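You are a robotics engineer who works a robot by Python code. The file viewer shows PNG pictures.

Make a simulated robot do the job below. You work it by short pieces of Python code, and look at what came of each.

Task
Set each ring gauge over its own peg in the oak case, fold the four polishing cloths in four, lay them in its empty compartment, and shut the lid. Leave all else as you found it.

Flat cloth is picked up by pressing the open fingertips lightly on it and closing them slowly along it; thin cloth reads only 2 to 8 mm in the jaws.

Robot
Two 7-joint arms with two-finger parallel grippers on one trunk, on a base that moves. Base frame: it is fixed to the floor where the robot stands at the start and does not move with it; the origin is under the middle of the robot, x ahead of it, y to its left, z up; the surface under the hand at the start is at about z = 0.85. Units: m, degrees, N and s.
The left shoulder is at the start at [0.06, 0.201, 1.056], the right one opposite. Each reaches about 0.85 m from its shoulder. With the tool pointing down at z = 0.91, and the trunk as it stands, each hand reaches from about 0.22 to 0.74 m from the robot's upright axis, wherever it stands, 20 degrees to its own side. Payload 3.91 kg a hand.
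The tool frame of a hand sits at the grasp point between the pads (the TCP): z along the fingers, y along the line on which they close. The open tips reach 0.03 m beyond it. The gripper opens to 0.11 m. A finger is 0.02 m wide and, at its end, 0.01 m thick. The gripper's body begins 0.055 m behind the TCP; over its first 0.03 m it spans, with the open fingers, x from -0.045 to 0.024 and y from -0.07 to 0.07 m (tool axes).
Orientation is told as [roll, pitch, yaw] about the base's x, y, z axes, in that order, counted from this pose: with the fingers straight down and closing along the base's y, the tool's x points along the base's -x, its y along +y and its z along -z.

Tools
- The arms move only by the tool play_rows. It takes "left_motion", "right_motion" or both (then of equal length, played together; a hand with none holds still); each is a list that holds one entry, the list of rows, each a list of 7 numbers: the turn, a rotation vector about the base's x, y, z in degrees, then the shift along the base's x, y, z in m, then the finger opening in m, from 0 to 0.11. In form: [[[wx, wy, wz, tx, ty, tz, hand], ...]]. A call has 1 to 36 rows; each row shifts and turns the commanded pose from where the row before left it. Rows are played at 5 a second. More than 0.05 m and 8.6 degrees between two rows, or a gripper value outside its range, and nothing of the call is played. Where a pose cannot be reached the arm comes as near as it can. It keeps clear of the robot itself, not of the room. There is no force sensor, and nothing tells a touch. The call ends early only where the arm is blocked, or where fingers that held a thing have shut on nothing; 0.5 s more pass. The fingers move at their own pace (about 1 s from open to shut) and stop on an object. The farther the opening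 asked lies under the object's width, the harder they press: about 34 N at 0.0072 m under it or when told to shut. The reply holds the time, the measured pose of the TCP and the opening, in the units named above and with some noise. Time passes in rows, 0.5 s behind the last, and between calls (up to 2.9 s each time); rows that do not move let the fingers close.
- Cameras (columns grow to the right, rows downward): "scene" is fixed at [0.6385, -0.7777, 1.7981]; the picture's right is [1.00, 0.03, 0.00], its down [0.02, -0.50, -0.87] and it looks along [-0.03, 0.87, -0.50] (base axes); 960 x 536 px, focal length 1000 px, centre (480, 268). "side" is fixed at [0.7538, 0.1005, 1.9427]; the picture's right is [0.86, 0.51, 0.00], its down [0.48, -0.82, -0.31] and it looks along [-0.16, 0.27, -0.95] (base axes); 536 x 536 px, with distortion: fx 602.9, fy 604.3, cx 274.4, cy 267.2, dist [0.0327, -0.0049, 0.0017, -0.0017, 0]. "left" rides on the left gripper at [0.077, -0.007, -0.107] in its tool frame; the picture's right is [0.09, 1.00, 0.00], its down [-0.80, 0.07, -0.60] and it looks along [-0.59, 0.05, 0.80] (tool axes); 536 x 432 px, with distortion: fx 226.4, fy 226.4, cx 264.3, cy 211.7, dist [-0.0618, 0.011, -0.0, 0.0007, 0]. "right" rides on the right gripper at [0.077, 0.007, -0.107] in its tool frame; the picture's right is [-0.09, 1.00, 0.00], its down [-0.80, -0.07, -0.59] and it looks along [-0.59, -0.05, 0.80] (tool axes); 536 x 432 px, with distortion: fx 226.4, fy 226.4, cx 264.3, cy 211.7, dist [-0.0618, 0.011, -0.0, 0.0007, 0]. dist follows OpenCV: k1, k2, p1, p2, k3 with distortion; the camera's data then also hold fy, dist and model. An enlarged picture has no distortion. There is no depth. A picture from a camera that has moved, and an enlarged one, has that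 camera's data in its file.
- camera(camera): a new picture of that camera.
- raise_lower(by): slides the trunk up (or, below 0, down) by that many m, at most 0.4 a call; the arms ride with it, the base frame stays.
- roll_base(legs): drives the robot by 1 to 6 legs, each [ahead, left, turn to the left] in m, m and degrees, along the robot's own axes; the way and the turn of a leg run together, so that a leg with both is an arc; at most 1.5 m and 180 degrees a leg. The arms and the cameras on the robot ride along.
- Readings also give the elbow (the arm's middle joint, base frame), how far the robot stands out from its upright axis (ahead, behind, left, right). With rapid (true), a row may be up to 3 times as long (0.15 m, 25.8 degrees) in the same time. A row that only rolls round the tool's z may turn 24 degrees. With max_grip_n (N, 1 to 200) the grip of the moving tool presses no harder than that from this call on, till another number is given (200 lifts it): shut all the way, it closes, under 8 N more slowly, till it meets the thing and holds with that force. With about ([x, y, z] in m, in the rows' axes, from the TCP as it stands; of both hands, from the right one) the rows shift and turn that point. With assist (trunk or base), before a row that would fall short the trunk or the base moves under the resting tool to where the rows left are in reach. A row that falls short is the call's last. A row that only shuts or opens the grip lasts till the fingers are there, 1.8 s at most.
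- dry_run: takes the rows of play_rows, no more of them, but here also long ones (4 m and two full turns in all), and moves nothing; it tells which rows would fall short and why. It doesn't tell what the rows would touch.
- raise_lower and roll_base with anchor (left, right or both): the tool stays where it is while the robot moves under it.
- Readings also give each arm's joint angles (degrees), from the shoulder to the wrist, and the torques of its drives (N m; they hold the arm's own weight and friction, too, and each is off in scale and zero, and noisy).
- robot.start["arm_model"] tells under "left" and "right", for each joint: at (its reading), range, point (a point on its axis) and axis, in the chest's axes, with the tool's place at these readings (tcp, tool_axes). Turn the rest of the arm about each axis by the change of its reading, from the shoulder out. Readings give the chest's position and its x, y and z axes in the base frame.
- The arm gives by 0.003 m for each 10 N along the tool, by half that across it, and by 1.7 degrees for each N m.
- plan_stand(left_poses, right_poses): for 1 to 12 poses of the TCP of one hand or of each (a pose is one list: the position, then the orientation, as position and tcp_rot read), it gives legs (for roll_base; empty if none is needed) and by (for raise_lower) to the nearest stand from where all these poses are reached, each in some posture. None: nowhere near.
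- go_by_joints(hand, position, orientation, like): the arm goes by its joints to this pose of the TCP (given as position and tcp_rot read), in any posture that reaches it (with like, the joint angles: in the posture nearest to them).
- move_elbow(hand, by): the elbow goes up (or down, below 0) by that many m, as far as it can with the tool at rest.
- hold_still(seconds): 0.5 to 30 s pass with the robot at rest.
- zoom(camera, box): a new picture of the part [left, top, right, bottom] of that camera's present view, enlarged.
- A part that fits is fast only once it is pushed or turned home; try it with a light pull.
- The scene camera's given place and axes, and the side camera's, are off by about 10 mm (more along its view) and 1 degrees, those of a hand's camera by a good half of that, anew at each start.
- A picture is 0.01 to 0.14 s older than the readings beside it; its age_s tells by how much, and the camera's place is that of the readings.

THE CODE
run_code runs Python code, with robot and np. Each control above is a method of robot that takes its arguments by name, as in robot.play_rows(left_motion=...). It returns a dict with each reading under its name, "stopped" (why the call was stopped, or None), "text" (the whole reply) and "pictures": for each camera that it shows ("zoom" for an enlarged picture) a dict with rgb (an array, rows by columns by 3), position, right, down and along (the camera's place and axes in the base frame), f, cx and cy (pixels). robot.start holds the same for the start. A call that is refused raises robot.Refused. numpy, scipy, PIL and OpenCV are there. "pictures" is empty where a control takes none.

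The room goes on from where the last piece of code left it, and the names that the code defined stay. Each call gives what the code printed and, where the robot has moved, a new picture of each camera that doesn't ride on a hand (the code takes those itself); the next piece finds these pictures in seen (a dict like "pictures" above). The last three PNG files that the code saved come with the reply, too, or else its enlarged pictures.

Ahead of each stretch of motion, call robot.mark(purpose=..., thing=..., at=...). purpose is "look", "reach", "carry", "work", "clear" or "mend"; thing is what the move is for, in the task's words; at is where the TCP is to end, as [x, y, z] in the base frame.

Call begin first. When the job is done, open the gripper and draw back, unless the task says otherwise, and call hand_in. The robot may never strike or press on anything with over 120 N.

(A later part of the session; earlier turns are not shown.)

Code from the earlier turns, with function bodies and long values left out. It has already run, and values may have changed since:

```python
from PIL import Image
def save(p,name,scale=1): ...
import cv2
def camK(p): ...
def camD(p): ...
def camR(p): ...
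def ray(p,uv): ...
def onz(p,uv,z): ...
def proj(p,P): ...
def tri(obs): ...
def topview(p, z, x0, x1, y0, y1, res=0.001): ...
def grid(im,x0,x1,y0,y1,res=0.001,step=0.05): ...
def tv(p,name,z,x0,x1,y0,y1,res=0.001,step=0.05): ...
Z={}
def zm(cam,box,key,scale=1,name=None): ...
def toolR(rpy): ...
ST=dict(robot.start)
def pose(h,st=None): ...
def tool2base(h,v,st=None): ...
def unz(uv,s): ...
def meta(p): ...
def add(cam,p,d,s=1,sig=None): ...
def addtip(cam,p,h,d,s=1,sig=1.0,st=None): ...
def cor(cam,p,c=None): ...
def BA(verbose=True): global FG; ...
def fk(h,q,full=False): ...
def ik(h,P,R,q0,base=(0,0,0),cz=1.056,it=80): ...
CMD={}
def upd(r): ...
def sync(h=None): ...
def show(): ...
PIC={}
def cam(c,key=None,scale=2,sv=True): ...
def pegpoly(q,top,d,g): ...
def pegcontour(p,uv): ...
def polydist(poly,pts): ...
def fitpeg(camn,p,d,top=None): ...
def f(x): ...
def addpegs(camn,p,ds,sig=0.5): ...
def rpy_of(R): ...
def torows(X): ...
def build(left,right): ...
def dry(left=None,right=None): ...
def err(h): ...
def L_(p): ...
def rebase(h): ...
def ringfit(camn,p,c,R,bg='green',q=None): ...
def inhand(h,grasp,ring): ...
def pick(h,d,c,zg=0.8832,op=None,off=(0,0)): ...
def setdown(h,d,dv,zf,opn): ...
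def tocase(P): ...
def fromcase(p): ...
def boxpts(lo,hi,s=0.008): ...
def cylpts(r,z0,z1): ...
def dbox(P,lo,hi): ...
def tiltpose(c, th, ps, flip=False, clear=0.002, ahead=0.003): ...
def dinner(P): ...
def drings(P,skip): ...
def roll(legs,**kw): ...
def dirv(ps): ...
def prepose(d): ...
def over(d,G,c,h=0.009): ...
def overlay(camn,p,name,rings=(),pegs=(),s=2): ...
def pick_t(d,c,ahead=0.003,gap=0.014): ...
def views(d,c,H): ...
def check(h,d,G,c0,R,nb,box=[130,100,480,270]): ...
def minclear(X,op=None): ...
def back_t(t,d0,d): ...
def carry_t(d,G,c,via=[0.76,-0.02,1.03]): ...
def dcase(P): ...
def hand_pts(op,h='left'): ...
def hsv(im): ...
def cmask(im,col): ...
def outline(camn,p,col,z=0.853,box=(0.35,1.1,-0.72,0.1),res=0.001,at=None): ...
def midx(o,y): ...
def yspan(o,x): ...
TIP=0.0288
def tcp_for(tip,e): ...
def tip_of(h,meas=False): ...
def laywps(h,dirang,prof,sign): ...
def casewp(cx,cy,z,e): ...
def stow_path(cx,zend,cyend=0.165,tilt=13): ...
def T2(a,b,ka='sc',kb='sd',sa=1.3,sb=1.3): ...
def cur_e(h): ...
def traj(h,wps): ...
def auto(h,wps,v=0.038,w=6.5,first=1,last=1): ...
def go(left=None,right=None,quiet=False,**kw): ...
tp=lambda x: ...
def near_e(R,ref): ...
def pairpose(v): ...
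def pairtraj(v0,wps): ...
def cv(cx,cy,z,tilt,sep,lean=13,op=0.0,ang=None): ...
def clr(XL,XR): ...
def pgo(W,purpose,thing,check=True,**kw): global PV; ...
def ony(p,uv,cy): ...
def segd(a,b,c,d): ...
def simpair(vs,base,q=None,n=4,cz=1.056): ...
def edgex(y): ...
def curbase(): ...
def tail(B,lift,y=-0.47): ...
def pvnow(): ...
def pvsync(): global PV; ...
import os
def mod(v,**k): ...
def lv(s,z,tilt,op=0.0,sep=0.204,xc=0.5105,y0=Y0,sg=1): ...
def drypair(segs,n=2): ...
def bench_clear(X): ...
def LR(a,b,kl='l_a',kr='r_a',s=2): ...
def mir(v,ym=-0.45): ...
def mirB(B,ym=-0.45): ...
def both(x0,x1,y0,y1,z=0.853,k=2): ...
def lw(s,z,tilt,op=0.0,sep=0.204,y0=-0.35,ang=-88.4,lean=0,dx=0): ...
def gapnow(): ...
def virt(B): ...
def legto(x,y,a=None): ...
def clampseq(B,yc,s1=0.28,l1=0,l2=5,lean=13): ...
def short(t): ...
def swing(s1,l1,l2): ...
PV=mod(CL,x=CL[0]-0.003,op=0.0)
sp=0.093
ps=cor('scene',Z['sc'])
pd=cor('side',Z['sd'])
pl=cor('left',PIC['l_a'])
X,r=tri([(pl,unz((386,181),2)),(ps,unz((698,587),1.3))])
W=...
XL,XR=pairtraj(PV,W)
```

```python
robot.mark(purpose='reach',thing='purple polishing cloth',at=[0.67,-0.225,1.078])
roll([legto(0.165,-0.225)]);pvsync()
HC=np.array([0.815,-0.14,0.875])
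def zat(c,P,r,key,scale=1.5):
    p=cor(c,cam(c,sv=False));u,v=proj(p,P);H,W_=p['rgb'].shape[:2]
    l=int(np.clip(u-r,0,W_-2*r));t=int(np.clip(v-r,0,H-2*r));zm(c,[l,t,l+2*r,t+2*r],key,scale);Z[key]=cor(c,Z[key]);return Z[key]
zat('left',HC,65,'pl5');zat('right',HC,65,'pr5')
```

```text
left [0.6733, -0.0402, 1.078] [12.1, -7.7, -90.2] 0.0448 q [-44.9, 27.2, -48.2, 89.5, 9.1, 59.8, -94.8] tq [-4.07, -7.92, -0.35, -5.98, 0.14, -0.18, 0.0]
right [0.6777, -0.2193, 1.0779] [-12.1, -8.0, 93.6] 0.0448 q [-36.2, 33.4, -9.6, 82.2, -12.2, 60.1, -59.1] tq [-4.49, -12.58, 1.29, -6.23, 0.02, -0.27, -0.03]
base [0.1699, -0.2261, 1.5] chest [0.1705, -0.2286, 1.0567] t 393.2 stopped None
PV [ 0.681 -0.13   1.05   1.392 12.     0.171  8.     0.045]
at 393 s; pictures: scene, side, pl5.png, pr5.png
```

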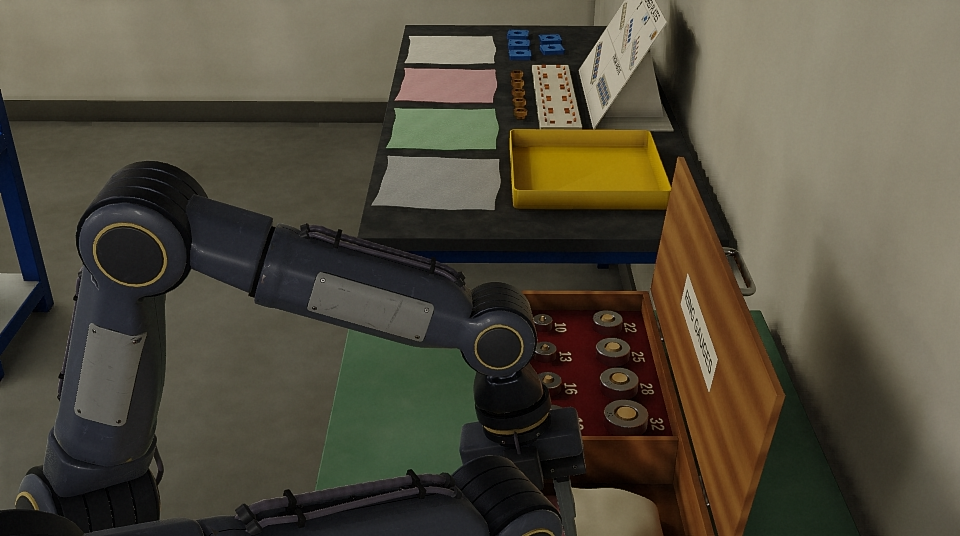

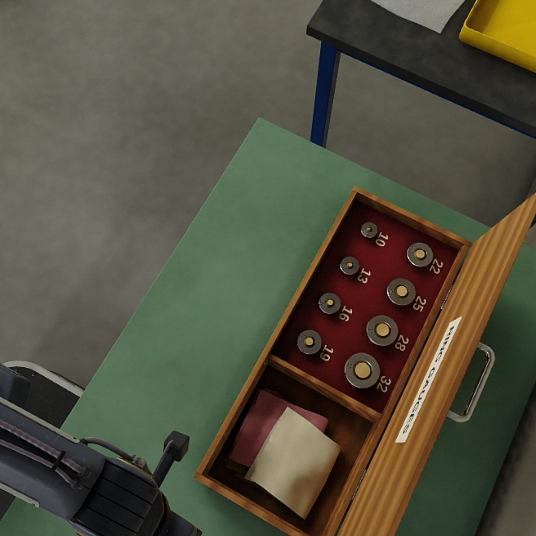

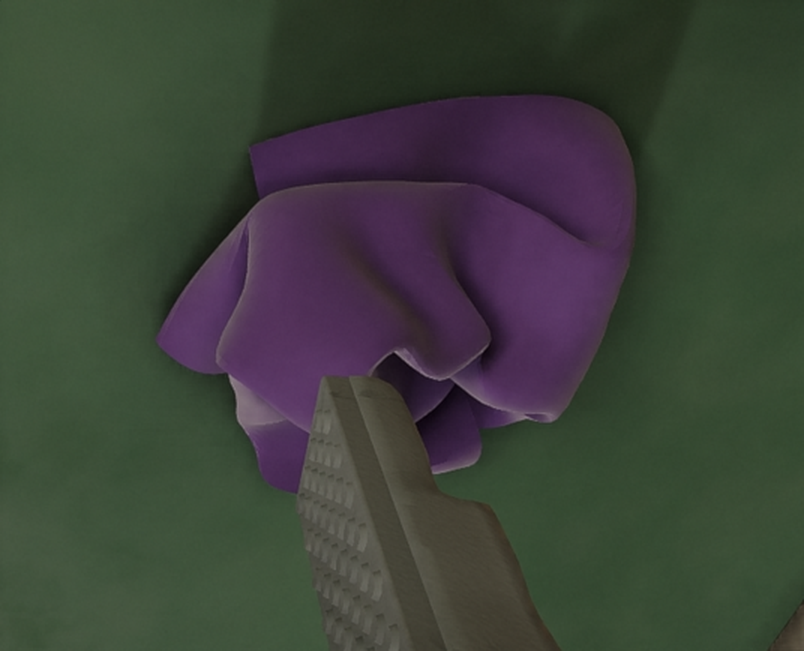

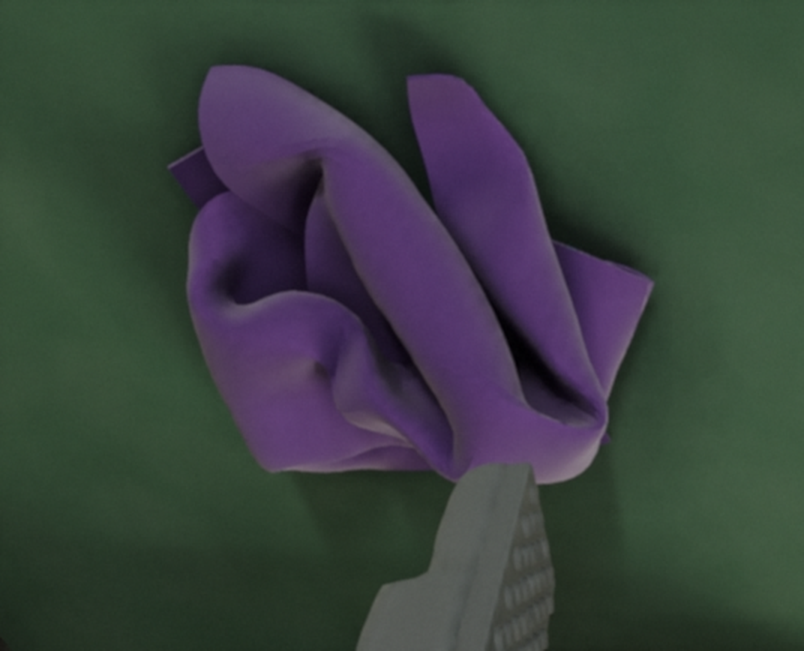

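```python
def vcam(p,P,half=0.11,n=460,up=(1,0,0)):
    # virtual pinhole view from the same place, aimed at P
    o=np.array(p['position']);a=P-o;d=np.linalg.norm(a);a/=d;r=np.cross(a,up);r/=np.linalg.norm(r);dn=np.cross(a,r)
    f=n/2/(half/d);g=(np.arange(n)-n/2+0.5)/f;X,Y=np.meshgrid(g,g)
    Q=o+(a+X[...,None]*r+Y[...,None]*dn)*d
    uv=proj(p,Q.reshape(-1,3)).reshape(n,n,2).astype(np.float32)
    im=cv2.remap(np.asarray(p['rgb']).astype(np.uint8),uv[...,0],uv[...,1],cv2.INTER_CUBIC)
    return dict(rgb=im,position=o,right=r,down=dn,along=a,f=f,cx=n/2-0.5,cy=n/2-0.5)
print([k for k in PIC]);print([k for k in Z])
def gam(im,g=0.7): return (255*(np.asarray(im)/255.)**g).astype(np.uint8)
keys=['pu_l1','pu_r1','pu_l3','pu_r3','pu_l4','pu_r4']
VC={k:vcam(PIC[k],HC) for k in keys}
im=np.concatenate([np.concatenate([gam(VC[k]['rgb']) for k in keys[i:i+3]],1) for i in(0,3)],0)
Image.fromarray(im).save('views.png')
for k in keys: print(k,np.round(PIC[k]['position'],2))
VC['l5']=vcam(Z['pl5'],HC,n=700,half=0.10);VC['r5']=vcam(Z['pr5'],HC,n=700,half=0.10)
Image.fromarray(np.concatenate([gam(VC[k]['rgb']) for k in('l5','r5')],1)).save('v5.png')
```

```text
['L1', 'R1', 'L2', 'R2', 'L3', 'L5', 'R5', 'L6', 'L7', 'L8', 'left', 'right', 's_a', 'd_a', 'r_a', 'l_a', 'pl1', 'l_b', 'pu_l1', 'pu_r1', 'pu_l2', 'pu_r2', 'pu_l3', 'pu_r3', 'pu_l4', 'pu_r4']
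['d_pegs', 's_pegs', 's_rings', 'd_rings', 'l0a', 'r0a', 's_fing', 'l0f1', 'l0f2', 'd_fing', 'l1a', 'l1b', 'r1b', 'l1p', 'r2a', 'l2a', 'r2b', 'l3a', 'l3b', 'l4a', 'd4', 'chk_a', 'chk_b', 's_lid', 'd_chest', 'd_lid', 's_chest', 'l5a', 'r5a', 'sc', 'l7a', 'sd', 'lz', 'rz', 'lz2', 'lz3', 'pl5', 'pr5']
pu_l1 [ 0.35 -0.06  1.31]
pu_r1 [ 0.36 -0.35  1.32]
pu_l3 [ 0.62 -0.17  1.15]
pu_r3 [ 0.63 -0.51  1.16]
pu_l4 [ 0.37 -0.01  1.31]
pu_r4 [ 0.38 -0.3   1.32]
at 393 s; pictures: views.png, v5.png
```

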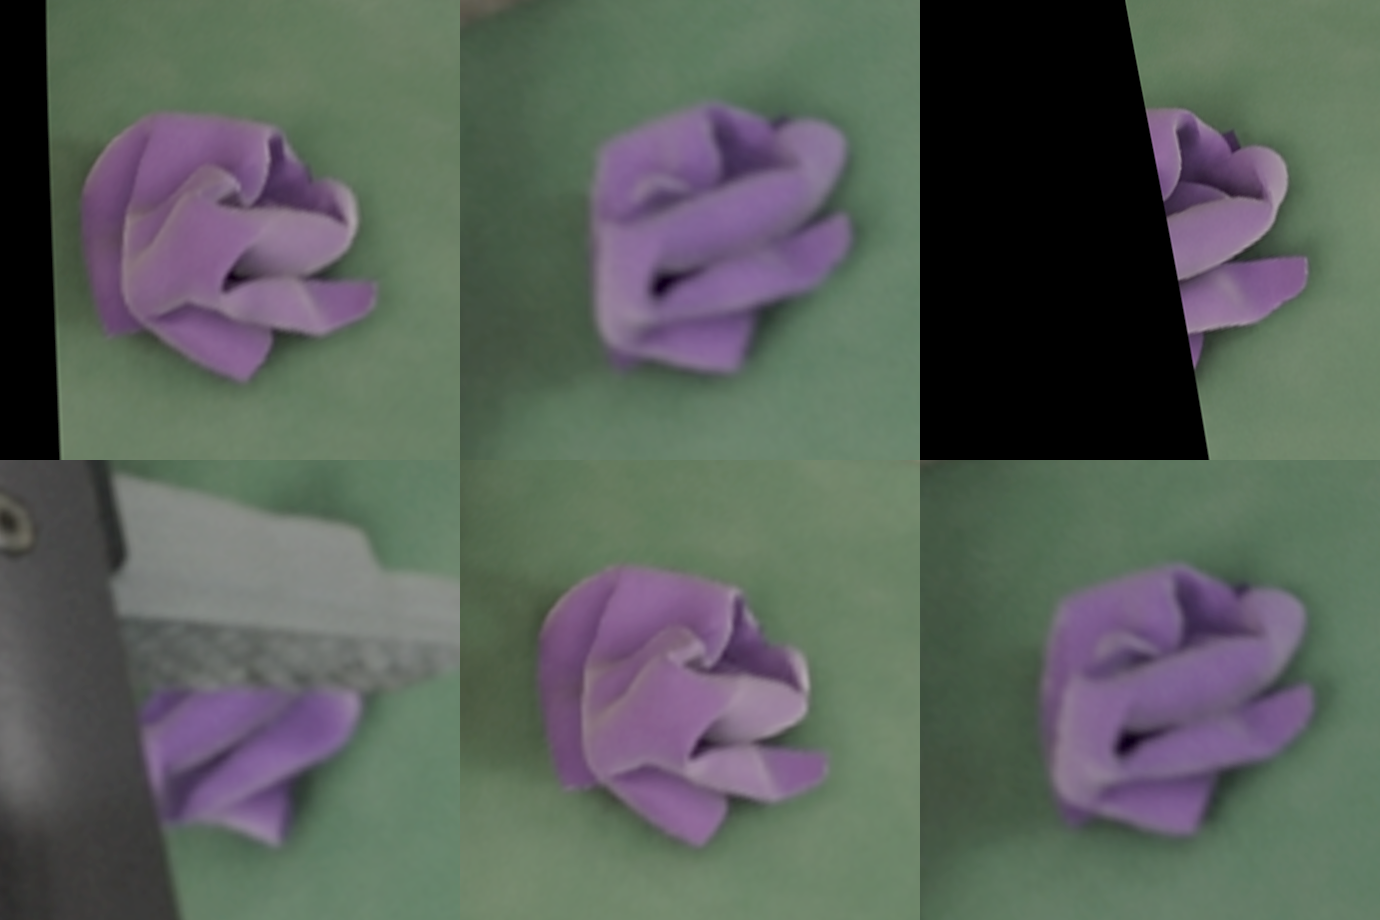

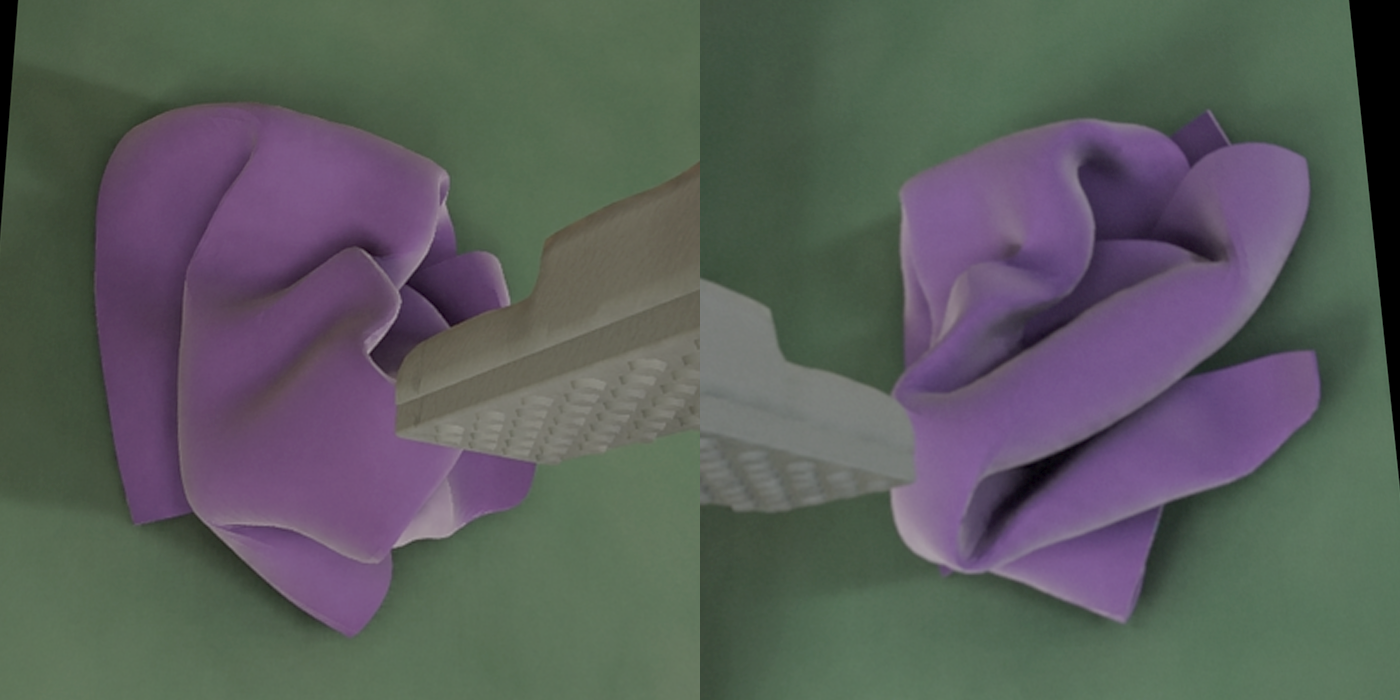

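```python
outs=[]
for c,P in(('left',[0.765,-0.09,0.853]),('left',[0.745,-0.15,0.858]),('right',[0.875,-0.175,0.855]),('right',[0.745,-0.155,0.858]),('right',[0.795,-0.21,0.868]),('left',[0.86,-0.08,0.86])):
    p=zat(c,np.array(P),24,'tmp',1);outs.append(gam(cv2.resize(np.asarray(p['rgb']).astype(np.uint8),(480,388)),0.55))
os.remove('tmp.png')
Image.fromarray(np.concatenate([np.concatenate(outs[:3],1),np.concatenate(outs[3:],1)],0)).save('tips.png')
pl,pr=Z['pl5'],Z['pr5']
print('c4',np.round(onz(pr,unz((167,166),1.5),0.853),4),np.round(onz(pr,unz((203,146),1.5),0.853),4),np.round(onz(pr,unz((197,208),1.5),0.853),4))
print('c1',np.round(onz(pl,unz((249,146),1.5),0.853),4),tri([(pl,unz((249,146),1.5)),(pr,unz((611,440),1.5))]))
print('c2',tri([(pl,unz((157,342),1.5)),(pr,unz((654,284),1.5))]))
```

```text
c4 [ 0.8957 -0.1842  0.853 ] [ 0.8804 -0.1904  0.853 ] [ 0.8906 -0.171   0.853 ]
c1 [ 0.7594 -0.0872  0.853 ] (array([ 0.761 , -0.0887,  0.8494]), [[0.5, 0.1], [0.5, -0.1]])
c2 (array([ 0.7384, -0.1524,  0.8576]), [[0.3, 0.0], [0.4, -0.0]])
at 393 s; pictures: tips.png
```

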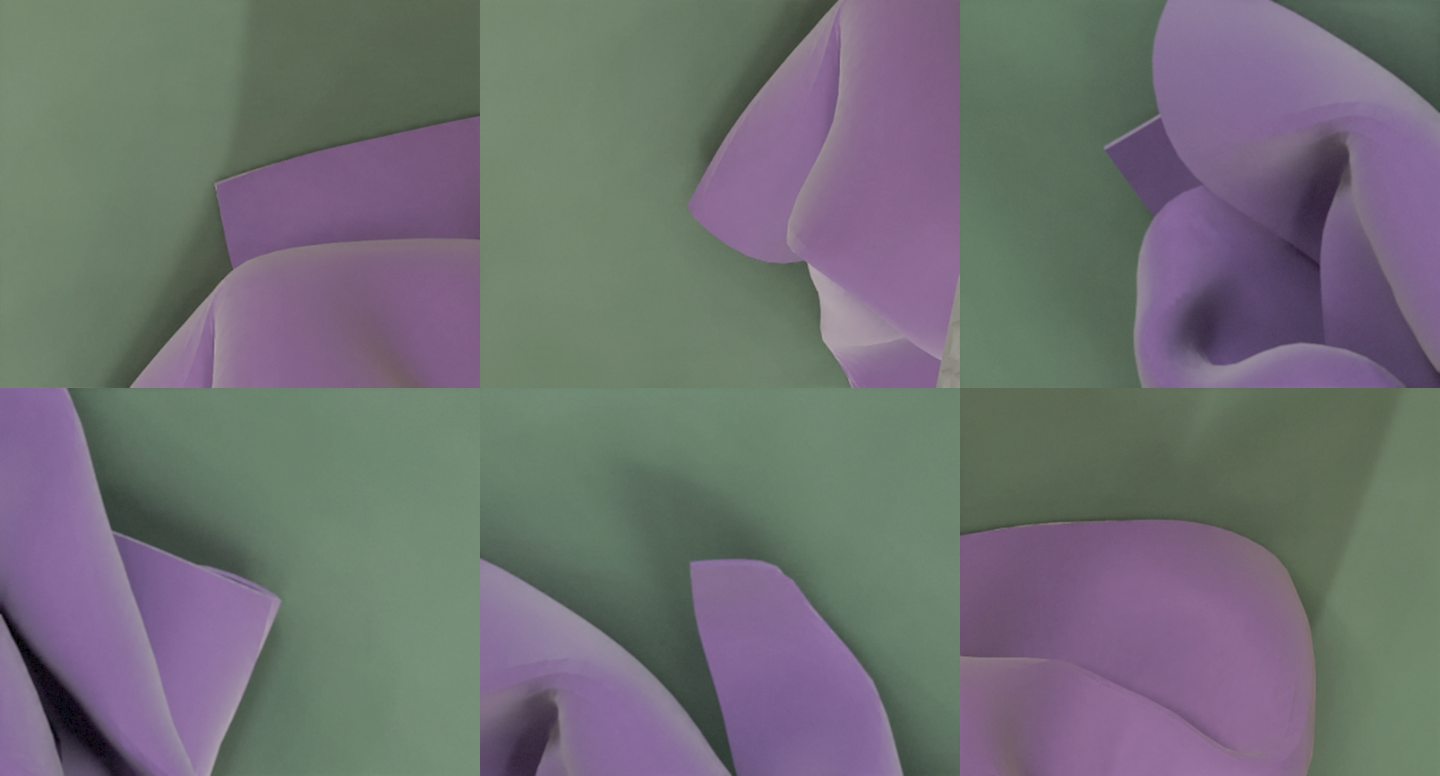

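```python
def vray(v,uv):
    d=v['along']+(uv[0]-v['cx'])/v['f']*v['right']+(uv[1]-v['cy'])/v['f']*v['down'];return d/np.linalg.norm(d)
def vtri(obs):
    A=np.zeros((3,3));b=np.zeros(3)
    for k,uv in obs:
        d=vray(VC[k],uv);M=np.eye(3)-np.outer(d,d);A+=M;b+=M@VC[k]['position']
    X=np.linalg.solve(A,b);return np.round(X,4),[round(1000*float(np.linalg.norm(np.cross(vray(VC[k],uv),X-VC[k]['position']))),1) for k,uv in obs]
def vz(k,uv,z):
    d=vray(VC[k],uv);o=VC[k]['position'];return np.round(o+d*(z-o[2])/d[2],4)
print('A',vtri([('r5',(613,351)),('pu_l3',(387,258)),('pu_l1',(377,283)),('pu_l4',(367,293))]))
print('B',vtri([('r5',(619,402)),('pu_l3',(387,285)),('pu_l1',(372,312)),('l5',(520,503))]))
print('C',vtri([('r5',(553,470)),('pu_l1',(322,334)),('pu_l4',(312,342)),('l5',(450,537))]))
print('edge c1',[vz('l5',uv,0.853).tolist() for uv in[(135,523),(117,430),(100,330),(97,230)]],vz('l5',(188,513),0.853))
for uv in[(181,480),(179,400),(187,280)]: print([vz('l5',uv,z).tolist() for z in(0.87,0.885)])
for uv in[(130,300),(123,260),(128,215)]: print('l1',[vz('pu_l1',uv,z).tolist() for z in(0.87,0.885)])
```

```text
A (array([ 0.8015, -0.2136,  0.865 ]), [0.4, 1.0, 0.6, 0.6])
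B (array([ 0.7884, -0.2125,  0.8595]), [1.1, 0.5, 0.8, 1.0])
C (array([ 0.7758, -0.1895,  0.852 ]), [1.4, 0.9, 1.2, 1.8])
edge c1 [[0.7597, -0.0876, 0.853], [0.7844, -0.0805, 0.853], [0.8123, -0.0732, 0.853], [0.843, -0.0696, 0.853]] [ 0.7653 -0.1027  0.853 ]
[[0.7672, -0.0921, 0.87], [0.7609, -0.0852, 0.885]]
[[0.7891, -0.0902, 0.87], [0.7817, -0.0833, 0.885]]
[[0.8251, -0.0904, 0.87], [0.816, -0.0835, 0.885]]
l1 [[0.7655, -0.0954, 0.87], [0.7512, -0.0942, 0.885]]
l1 [[0.7903, -0.0908, 0.87], [0.7752, -0.0898, 0.885]]
l1 [[0.8212, -0.0914, 0.87], [0.805, -0.0904, 0.885]]
at 393 s; pictures: none, as the robot has not moved
```

```python
G=np.array([0.787,-0.2,0.854+TIP]);E=[0,0,91.5]
w=auto('right',[(G+[0,-0.003,0.07],E,0.045),(G+[0,0,0.025],E,0.045,2)])
dry(right=w)
robot.mark(purpose='reach',thing='purple polishing cloth',at=L_(G))
go(right=w)
zat('right',np.array([0.79,-0.19,0.87]),70,'pr6');zat('left',np.array([0.79,-0.17,0.87]),70,'pl6')
```

```text
every row is in reach
right at [0.7869, -0.199, 0.9072] [-0.1, 0.0, 91.7] open 0.0448 err mm [-0.1  1.  -0.6] q [-24.8, 70.0, -8.8, 46.2, -11.0, 71.6, -64.6]
at 395 s; pictures: scene, side, pr6.png, pl6.png
```

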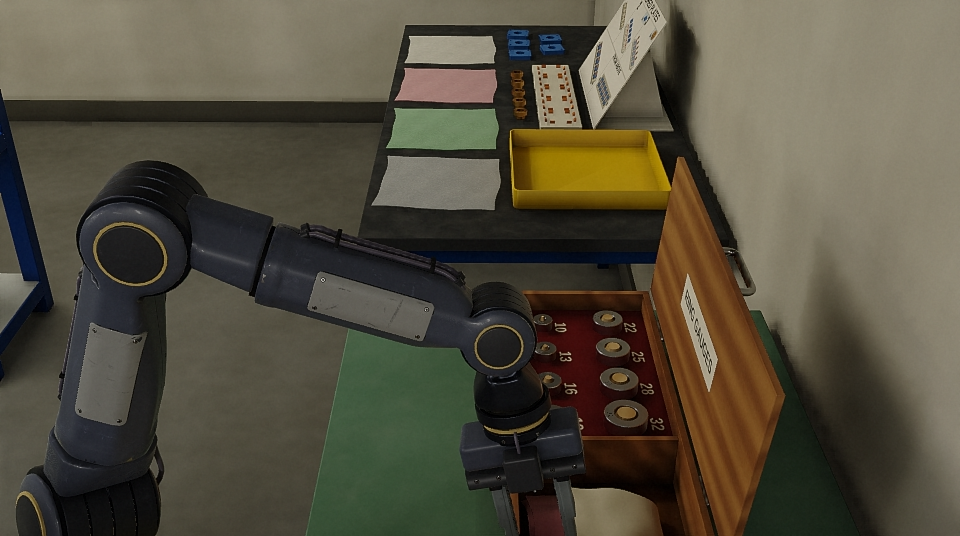

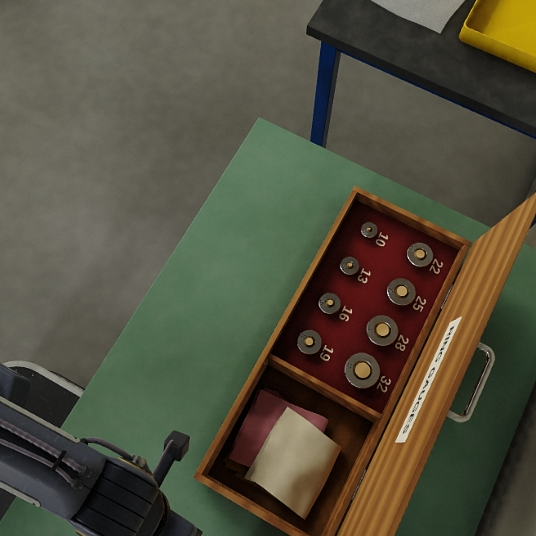

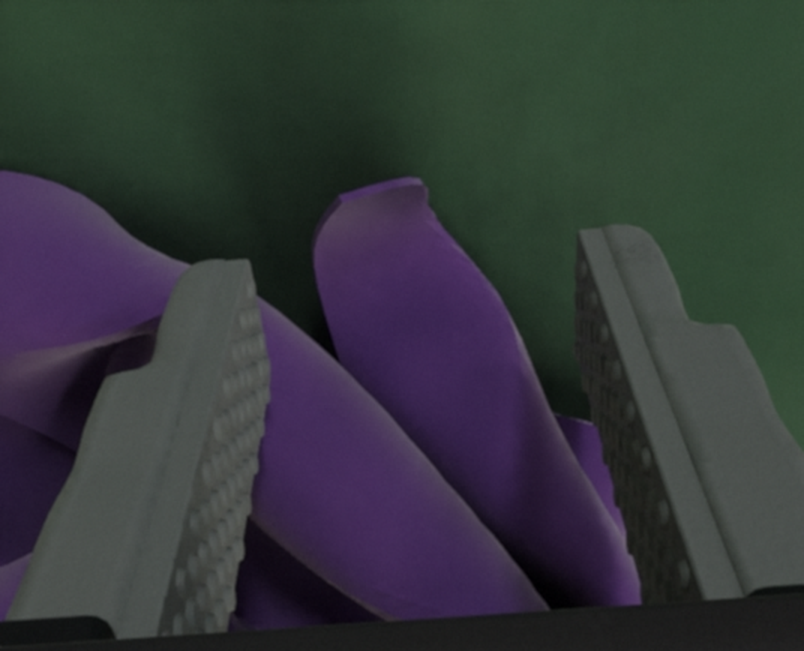

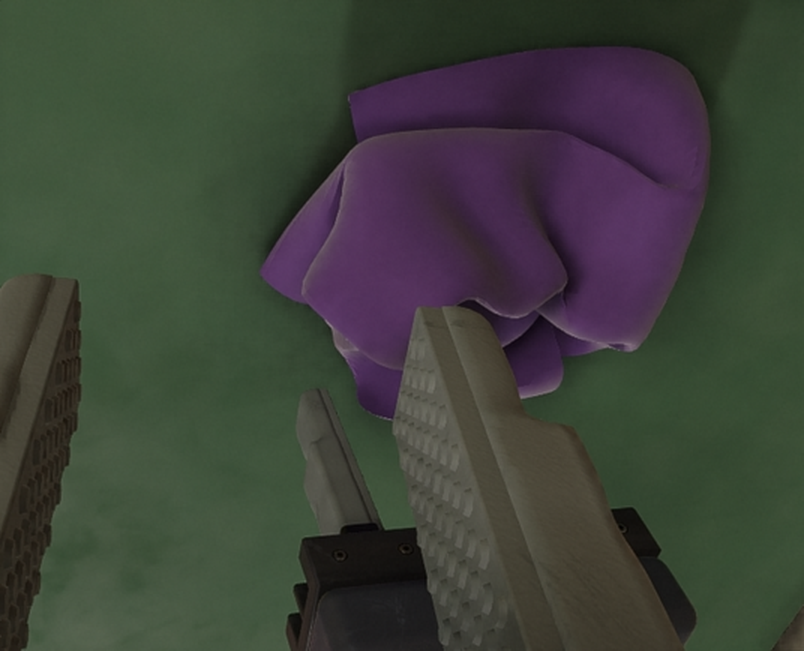

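```python
G=np.array([0.788,-0.2,0.8535+TIP])
go(right=[(3,G,None,0.043),(4,G,None,0.04)])
robot.mark(purpose='work',thing='purple polishing cloth',at=[0.755,-0.26,1.0])
go(right=[(6,G,None,0.0),(7,G,None,0.0)])
zat('right',np.array([0.79,-0.19,0.87]),70,'pr6')
if ST['right_opening']>0.0008:
    go(right=[(3,G+[-0.002,-0.008,0.03],None,None),(9,[0.755,-0.26,0.995],None,None)])
cam('left','l_a');cam('right','r_a')
```

```text
right at [0.7877, -0.1997, 0.8824] [0.0, 0.0, 91.7] open 0.0395 err mm [-0.3  0.3  0.1] q [-24.0, 71.9, -8.8, 46.7, -11.2, 69.0, -64.6]
right at [0.7879, -0.1993, 0.884] [-0.2, 0.1, 91.7] open 0.0084 err mm [-0.1  0.7  1.7] q [-24.1, 71.9, -8.8, 46.6, -11.2, 69.1, -64.6]
right at [0.7545, -0.2596, 0.9947] [0.0, 0.2, 91.7] open 0.0019 err mm [-0.5  0.4 -0.3] q [-24.7, 53.1, -9.0, 60.0, -12.5, 74.1, -67.0]
at 407 s; pictures: scene, side, pr6.png, l_a.png, r_a.png
```

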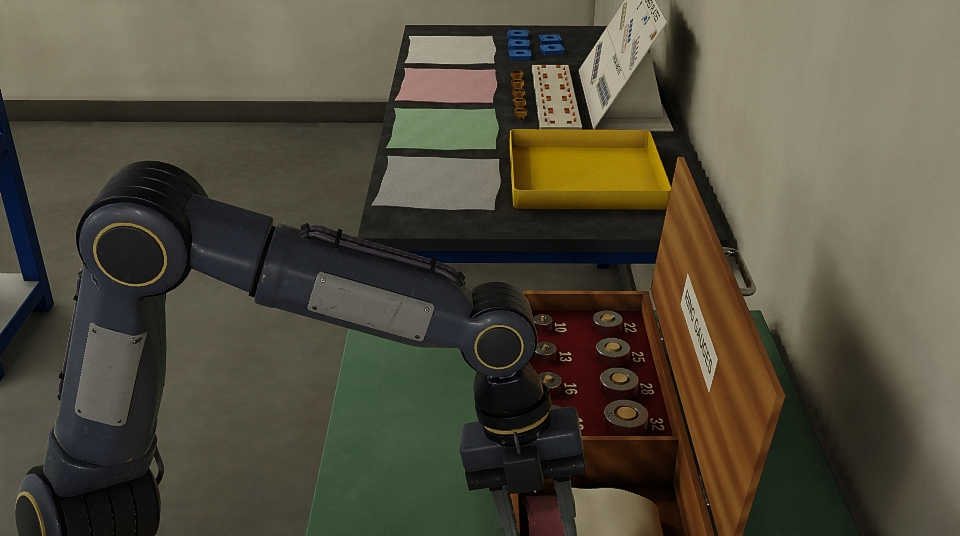

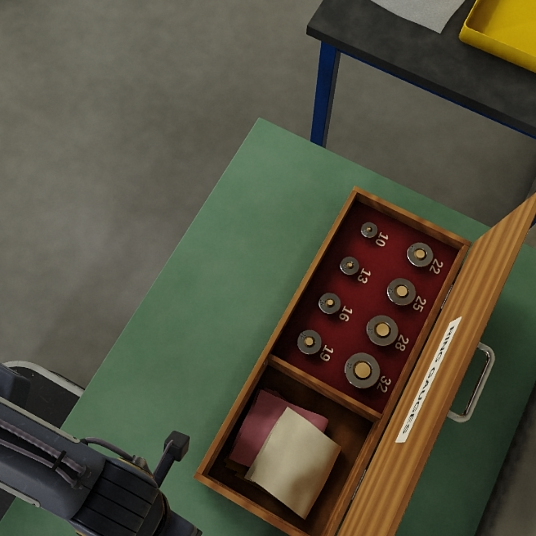

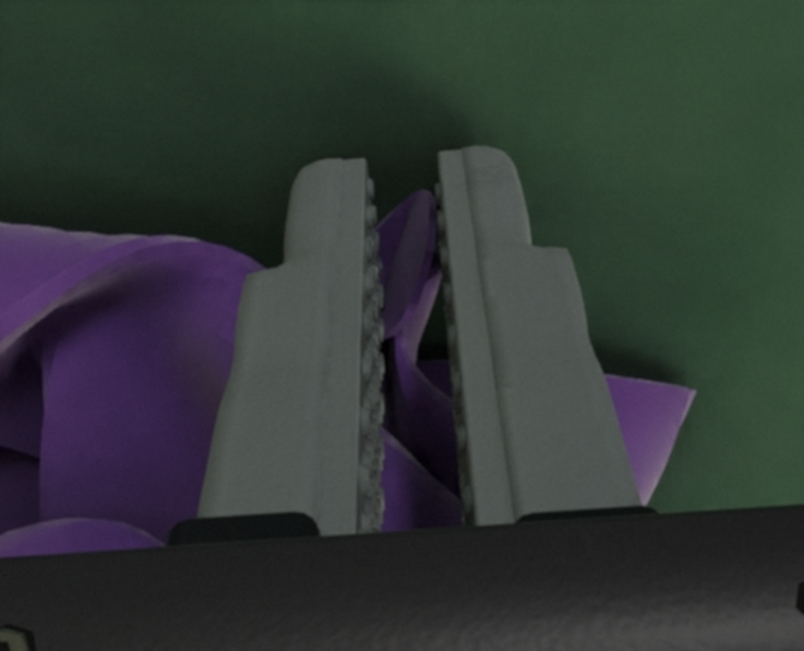

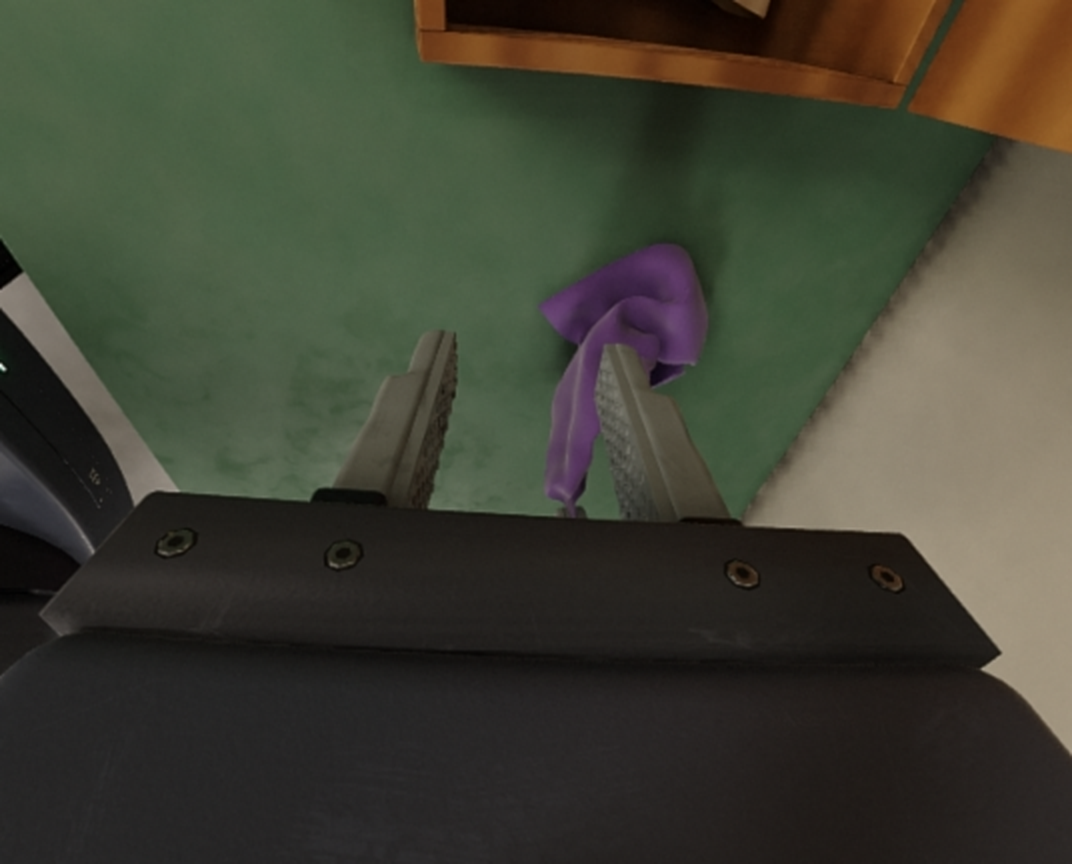

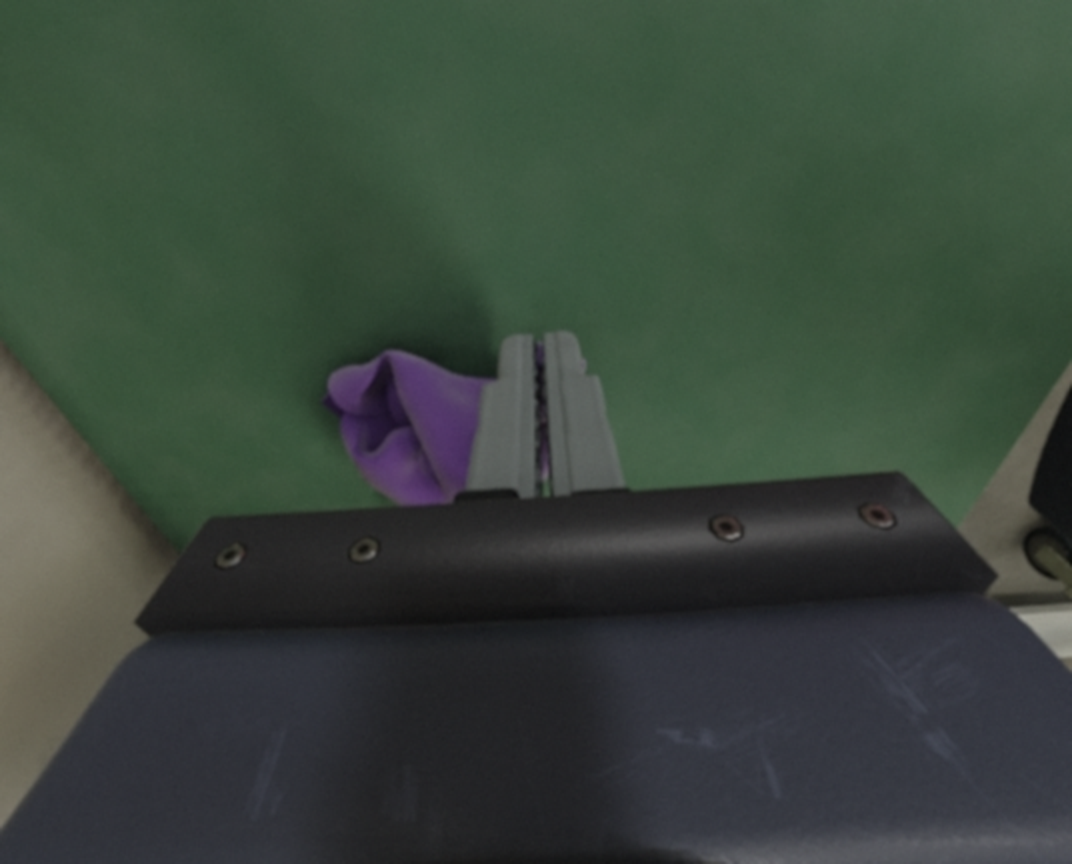

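```python
p=zm('left',[240,105,380,275],'pl7',1.6);Z['pl7']=cor('left',p)
im=Image.open('pl7.png');Image.fromarray(gam(im,0.65)).save('pl7.png');print(im.size)
pl=cor('left',PIC['l_a'])
print([np.round(onz(pl,unz(uv,2),0.853),4).tolist() for uv in[(539,306),(560,335),(580,345),(600,272),(640,252)]])
```

```text
(857, 694)
[[0.7383, -0.1322, 0.853], [0.7602, -0.1597, 0.853], [0.7802, -0.1703, 0.853], [0.7832, -0.1026, 0.853], [0.812, -0.0856, 0.853]]
at 407 s; pictures: pl7.png
```

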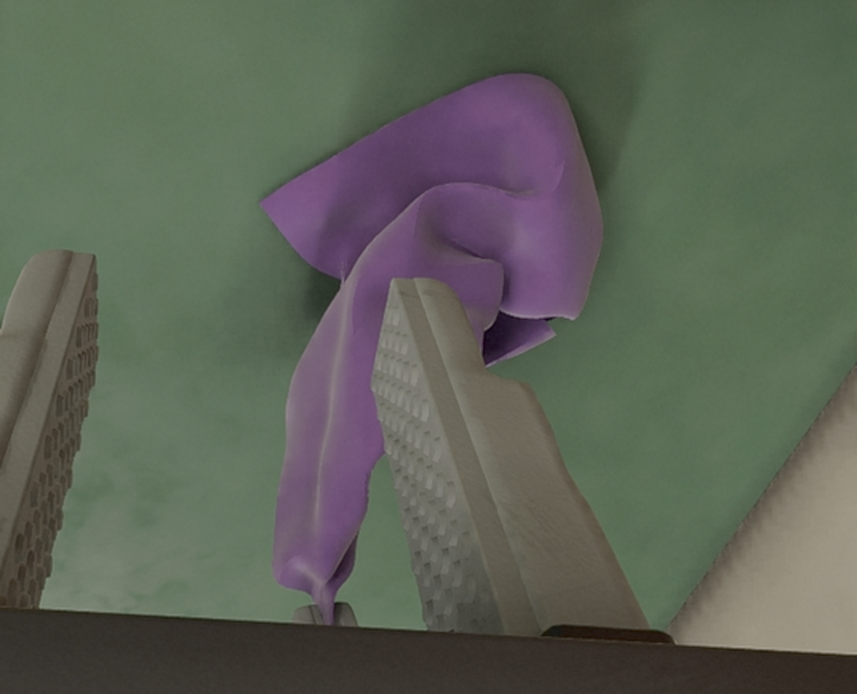

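```python
GL=np.array([0.772,-0.129,0.8797]);EL=[0,0,-57]
tr=tip_of('right');ER=[0,-20,91.5]
w=auto('left',[(GL+[-0.005,0.005,0.075],EL,0.036)]);n=w[-1][0]
wr=[(n,tcp_for(tr,ER),ER,None)]
dry(left=w,right=wr)
robot.mark(purpose='reach',thing='purple polishing cloth',at=L_(GL))
go(left=w,right=wr)
p=cor('left',cam('left',sv=False));tv(p,'top.png',0.853,0.70,0.90,-0.24,-0.04,res=0.0003,step=0.02)
zat('left',np.array([0.78,-0.14,0.86]),90,'pl8')
print(gapnow())
```

```text
every row is in reach
left at [0.767, -0.1246, 0.9546] [0.1, 0.2, -57.0] open 0.0357 err mm [ 0.  -0.6 -0.1] q [-36.0, 62.8, -47.0, 61.0, 21.8, 70.9, -58.2]
right at [0.7549, -0.2697, 0.9928] [0.1, -20.0, 91.6] open 0.0019 err mm [-0.4  0.1 -0.5] q [-13.0, 47.9, -1.5, 66.8, 1.2, 65.3, -78.4]
0.19340487909353382
at 409 s; pictures: scene, side, top.png, pl8.png
```

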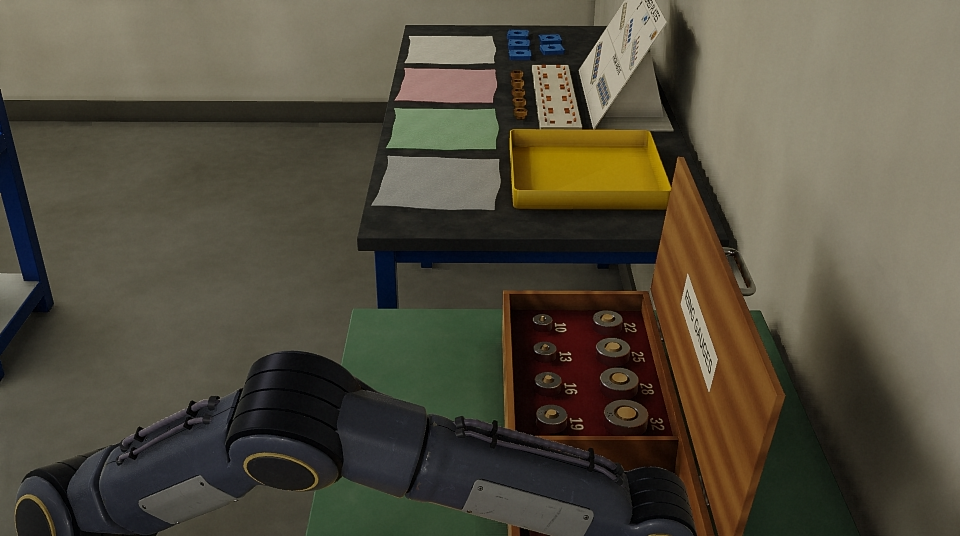

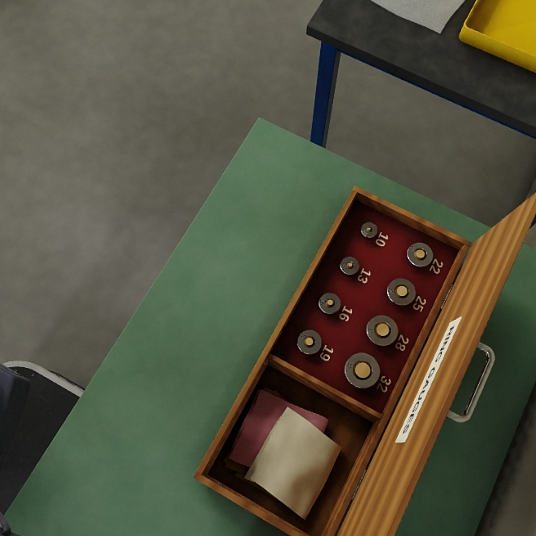

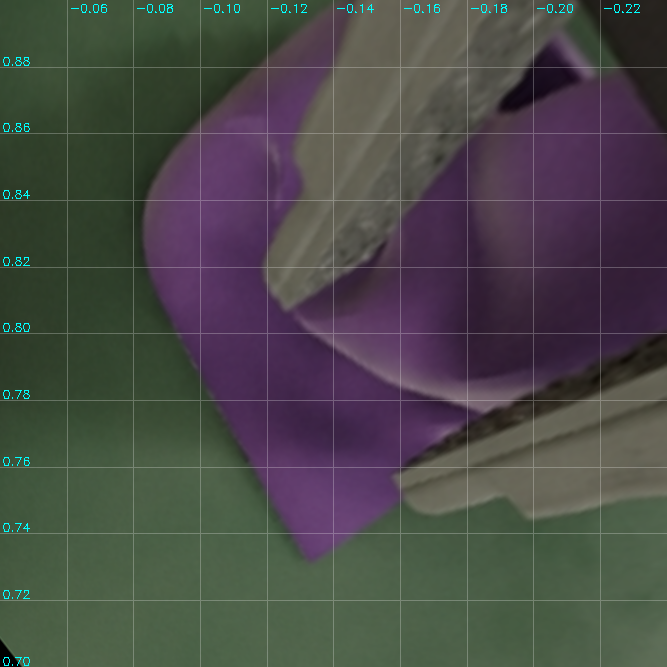

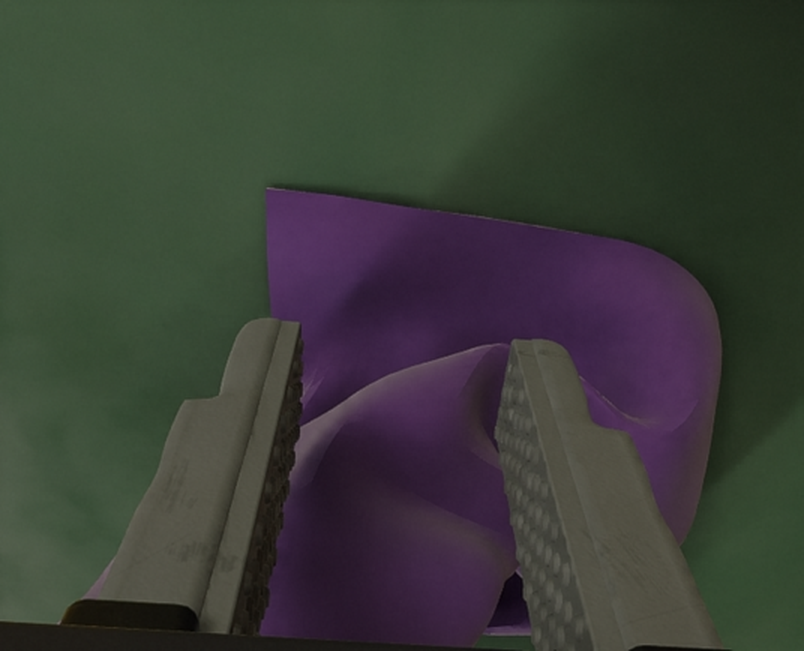

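```python
GL=np.array([0.7604,-0.1302,0.8797]);EL=[0,0,-60.5]
go(left=[(3,GL+[-0.001,0.002,0.014],EL,0.034),(6,GL,EL,None),(7,GL,EL,None)])
zat('left',np.array([0.77,-0.135,0.86]),90,'pl8')
ez=ST['left_position'][2]-GL[2];print(ez)
if 0.001<ez<0.0026:
    robot.mark(purpose='work',thing='purple polishing cloth',at=L_(GL))
    go(left=[(8,GL,EL,0.0),(9,GL,EL,0.0)])
zat('left',np.array([0.77,-0.135,0.86]),90,'pl9')
```

```text
left at [0.7604, -0.1304, 0.8817] [0.3, 0.0, -60.2] open 0.0327 err mm [ 0.  -0.2  2. ] q [-34.1, 67.3, -43.1, 66.0, 22.2, 60.5, -61.5]
0.0020000000000000018
left at [0.7606, -0.1308, 0.8817] [0.3, 0.0, -60.5] open 0.0023 err mm [ 0.2 -0.6  2. ] q [-34.5, 67.6, -43.9, 65.9, 23.2, 60.8, -62.3]
at 415 s; pictures: scene, side, pl8.png, pl9.png
```

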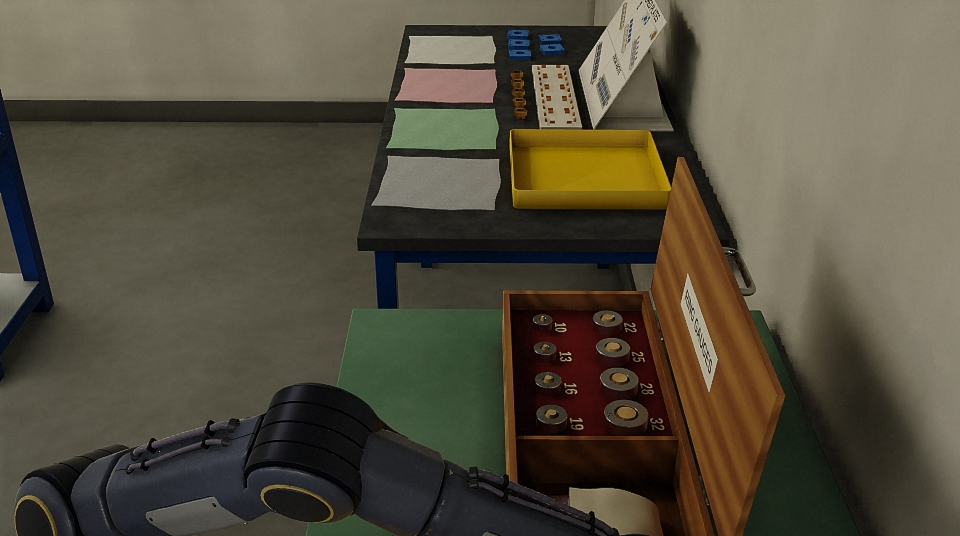

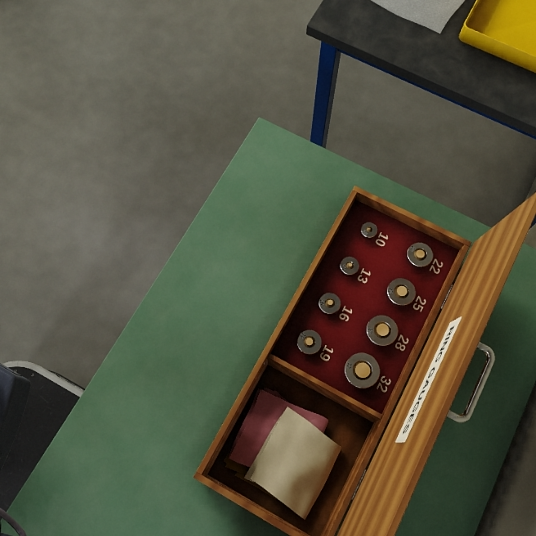

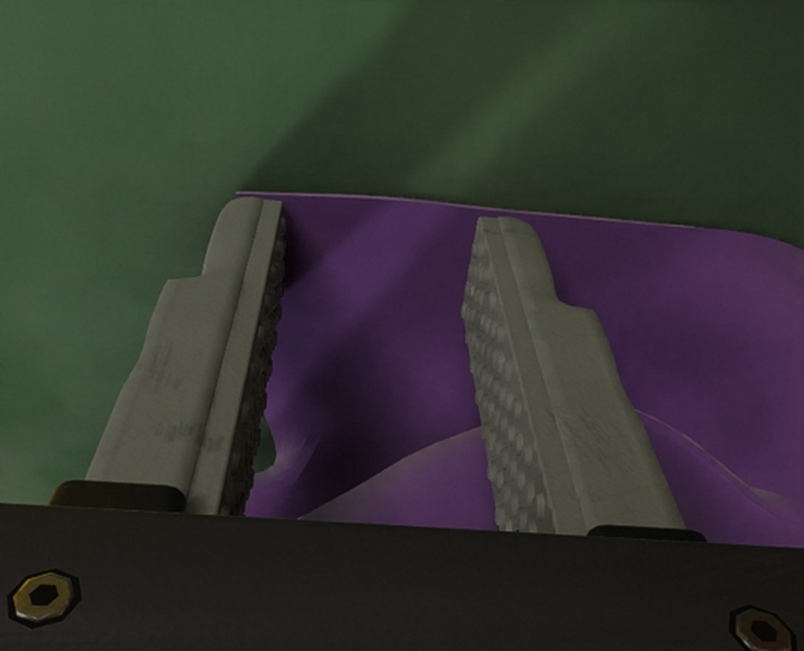

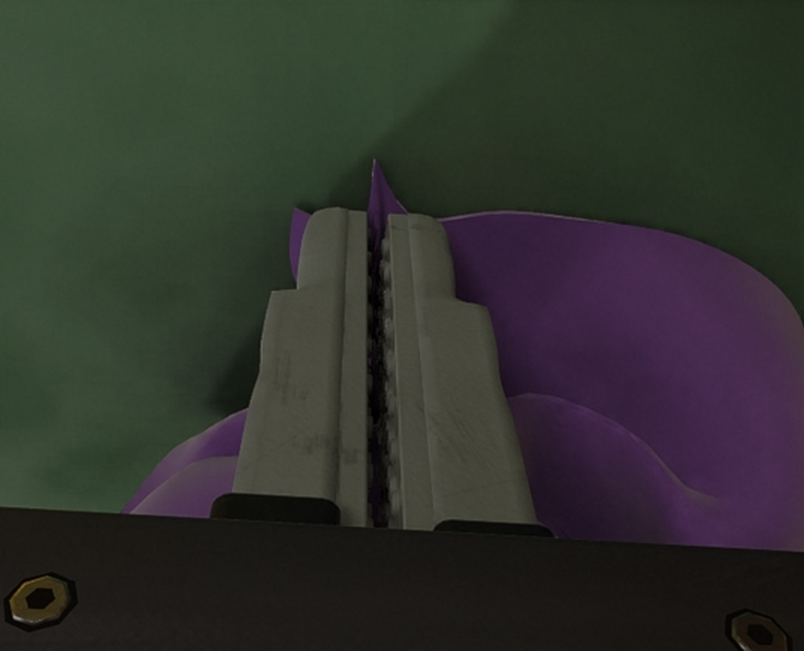

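```python
V=[0.70,-0.24,1.15,1.5,5,0.185,20,0.0];pp=pairpose(V)
wl=[(3,GL+[0,0,0.04],EL,None),(7,[0.745,-0.13,1.01],[0,-8,-72],None),(14,pp['left'][0],near_e(pp['left'][1],cur_e('left')),None)]
wr=[(3,CMD['right'][0]+[0,-0.005,0.005],None,None),(7,[0.74,-0.305,1.04],None,None),(14,pp['right'][0],near_e(pp['right'][1],cur_e('right')),None)]
XL,XR=traj('left',wl),traj('right',wr)
tips=lambda X:np.array([x[:3]+TIP*toolR(x[3:6])[:,2] for x in X])
print(np.round(np.linalg.norm(tips(XL)-tips(XR),axis=1),3),minclear(XL));dry(XL,XR)
robot.mark(purpose='work',thing='purple polishing cloth',at=L_(XL[-1,:3]))
go(XL,XR);PV=V
cam('left','l_a');cam('right','r_a')
```

```text
[0.174 0.17  0.163 0.157 0.155 0.156 0.16  0.165 0.168 0.172 0.176 0.18  0.183 0.184 0.185] 0.0870668969744063
every row is in reach
left at [0.6947, -0.1373, 1.1773] [5.3, -20.1, -90.1] open 0.0023 err mm [-0.3  0.4  0.3] q [-41.3, 33.3, -39.0, 64.3, 19.9, 84.0, -85.0]
right at [0.7, -0.3425, 1.1769] [-5.3, -20.0, 93.3] open 0.0019 err mm [-0.3 -0.1 -0.1] q [-14.1, 26.2, -0.7, 65.6, -0.7, 83.4, -78.0]
at 420 s; pictures: scene, side, l_a.png, r_a.png
```

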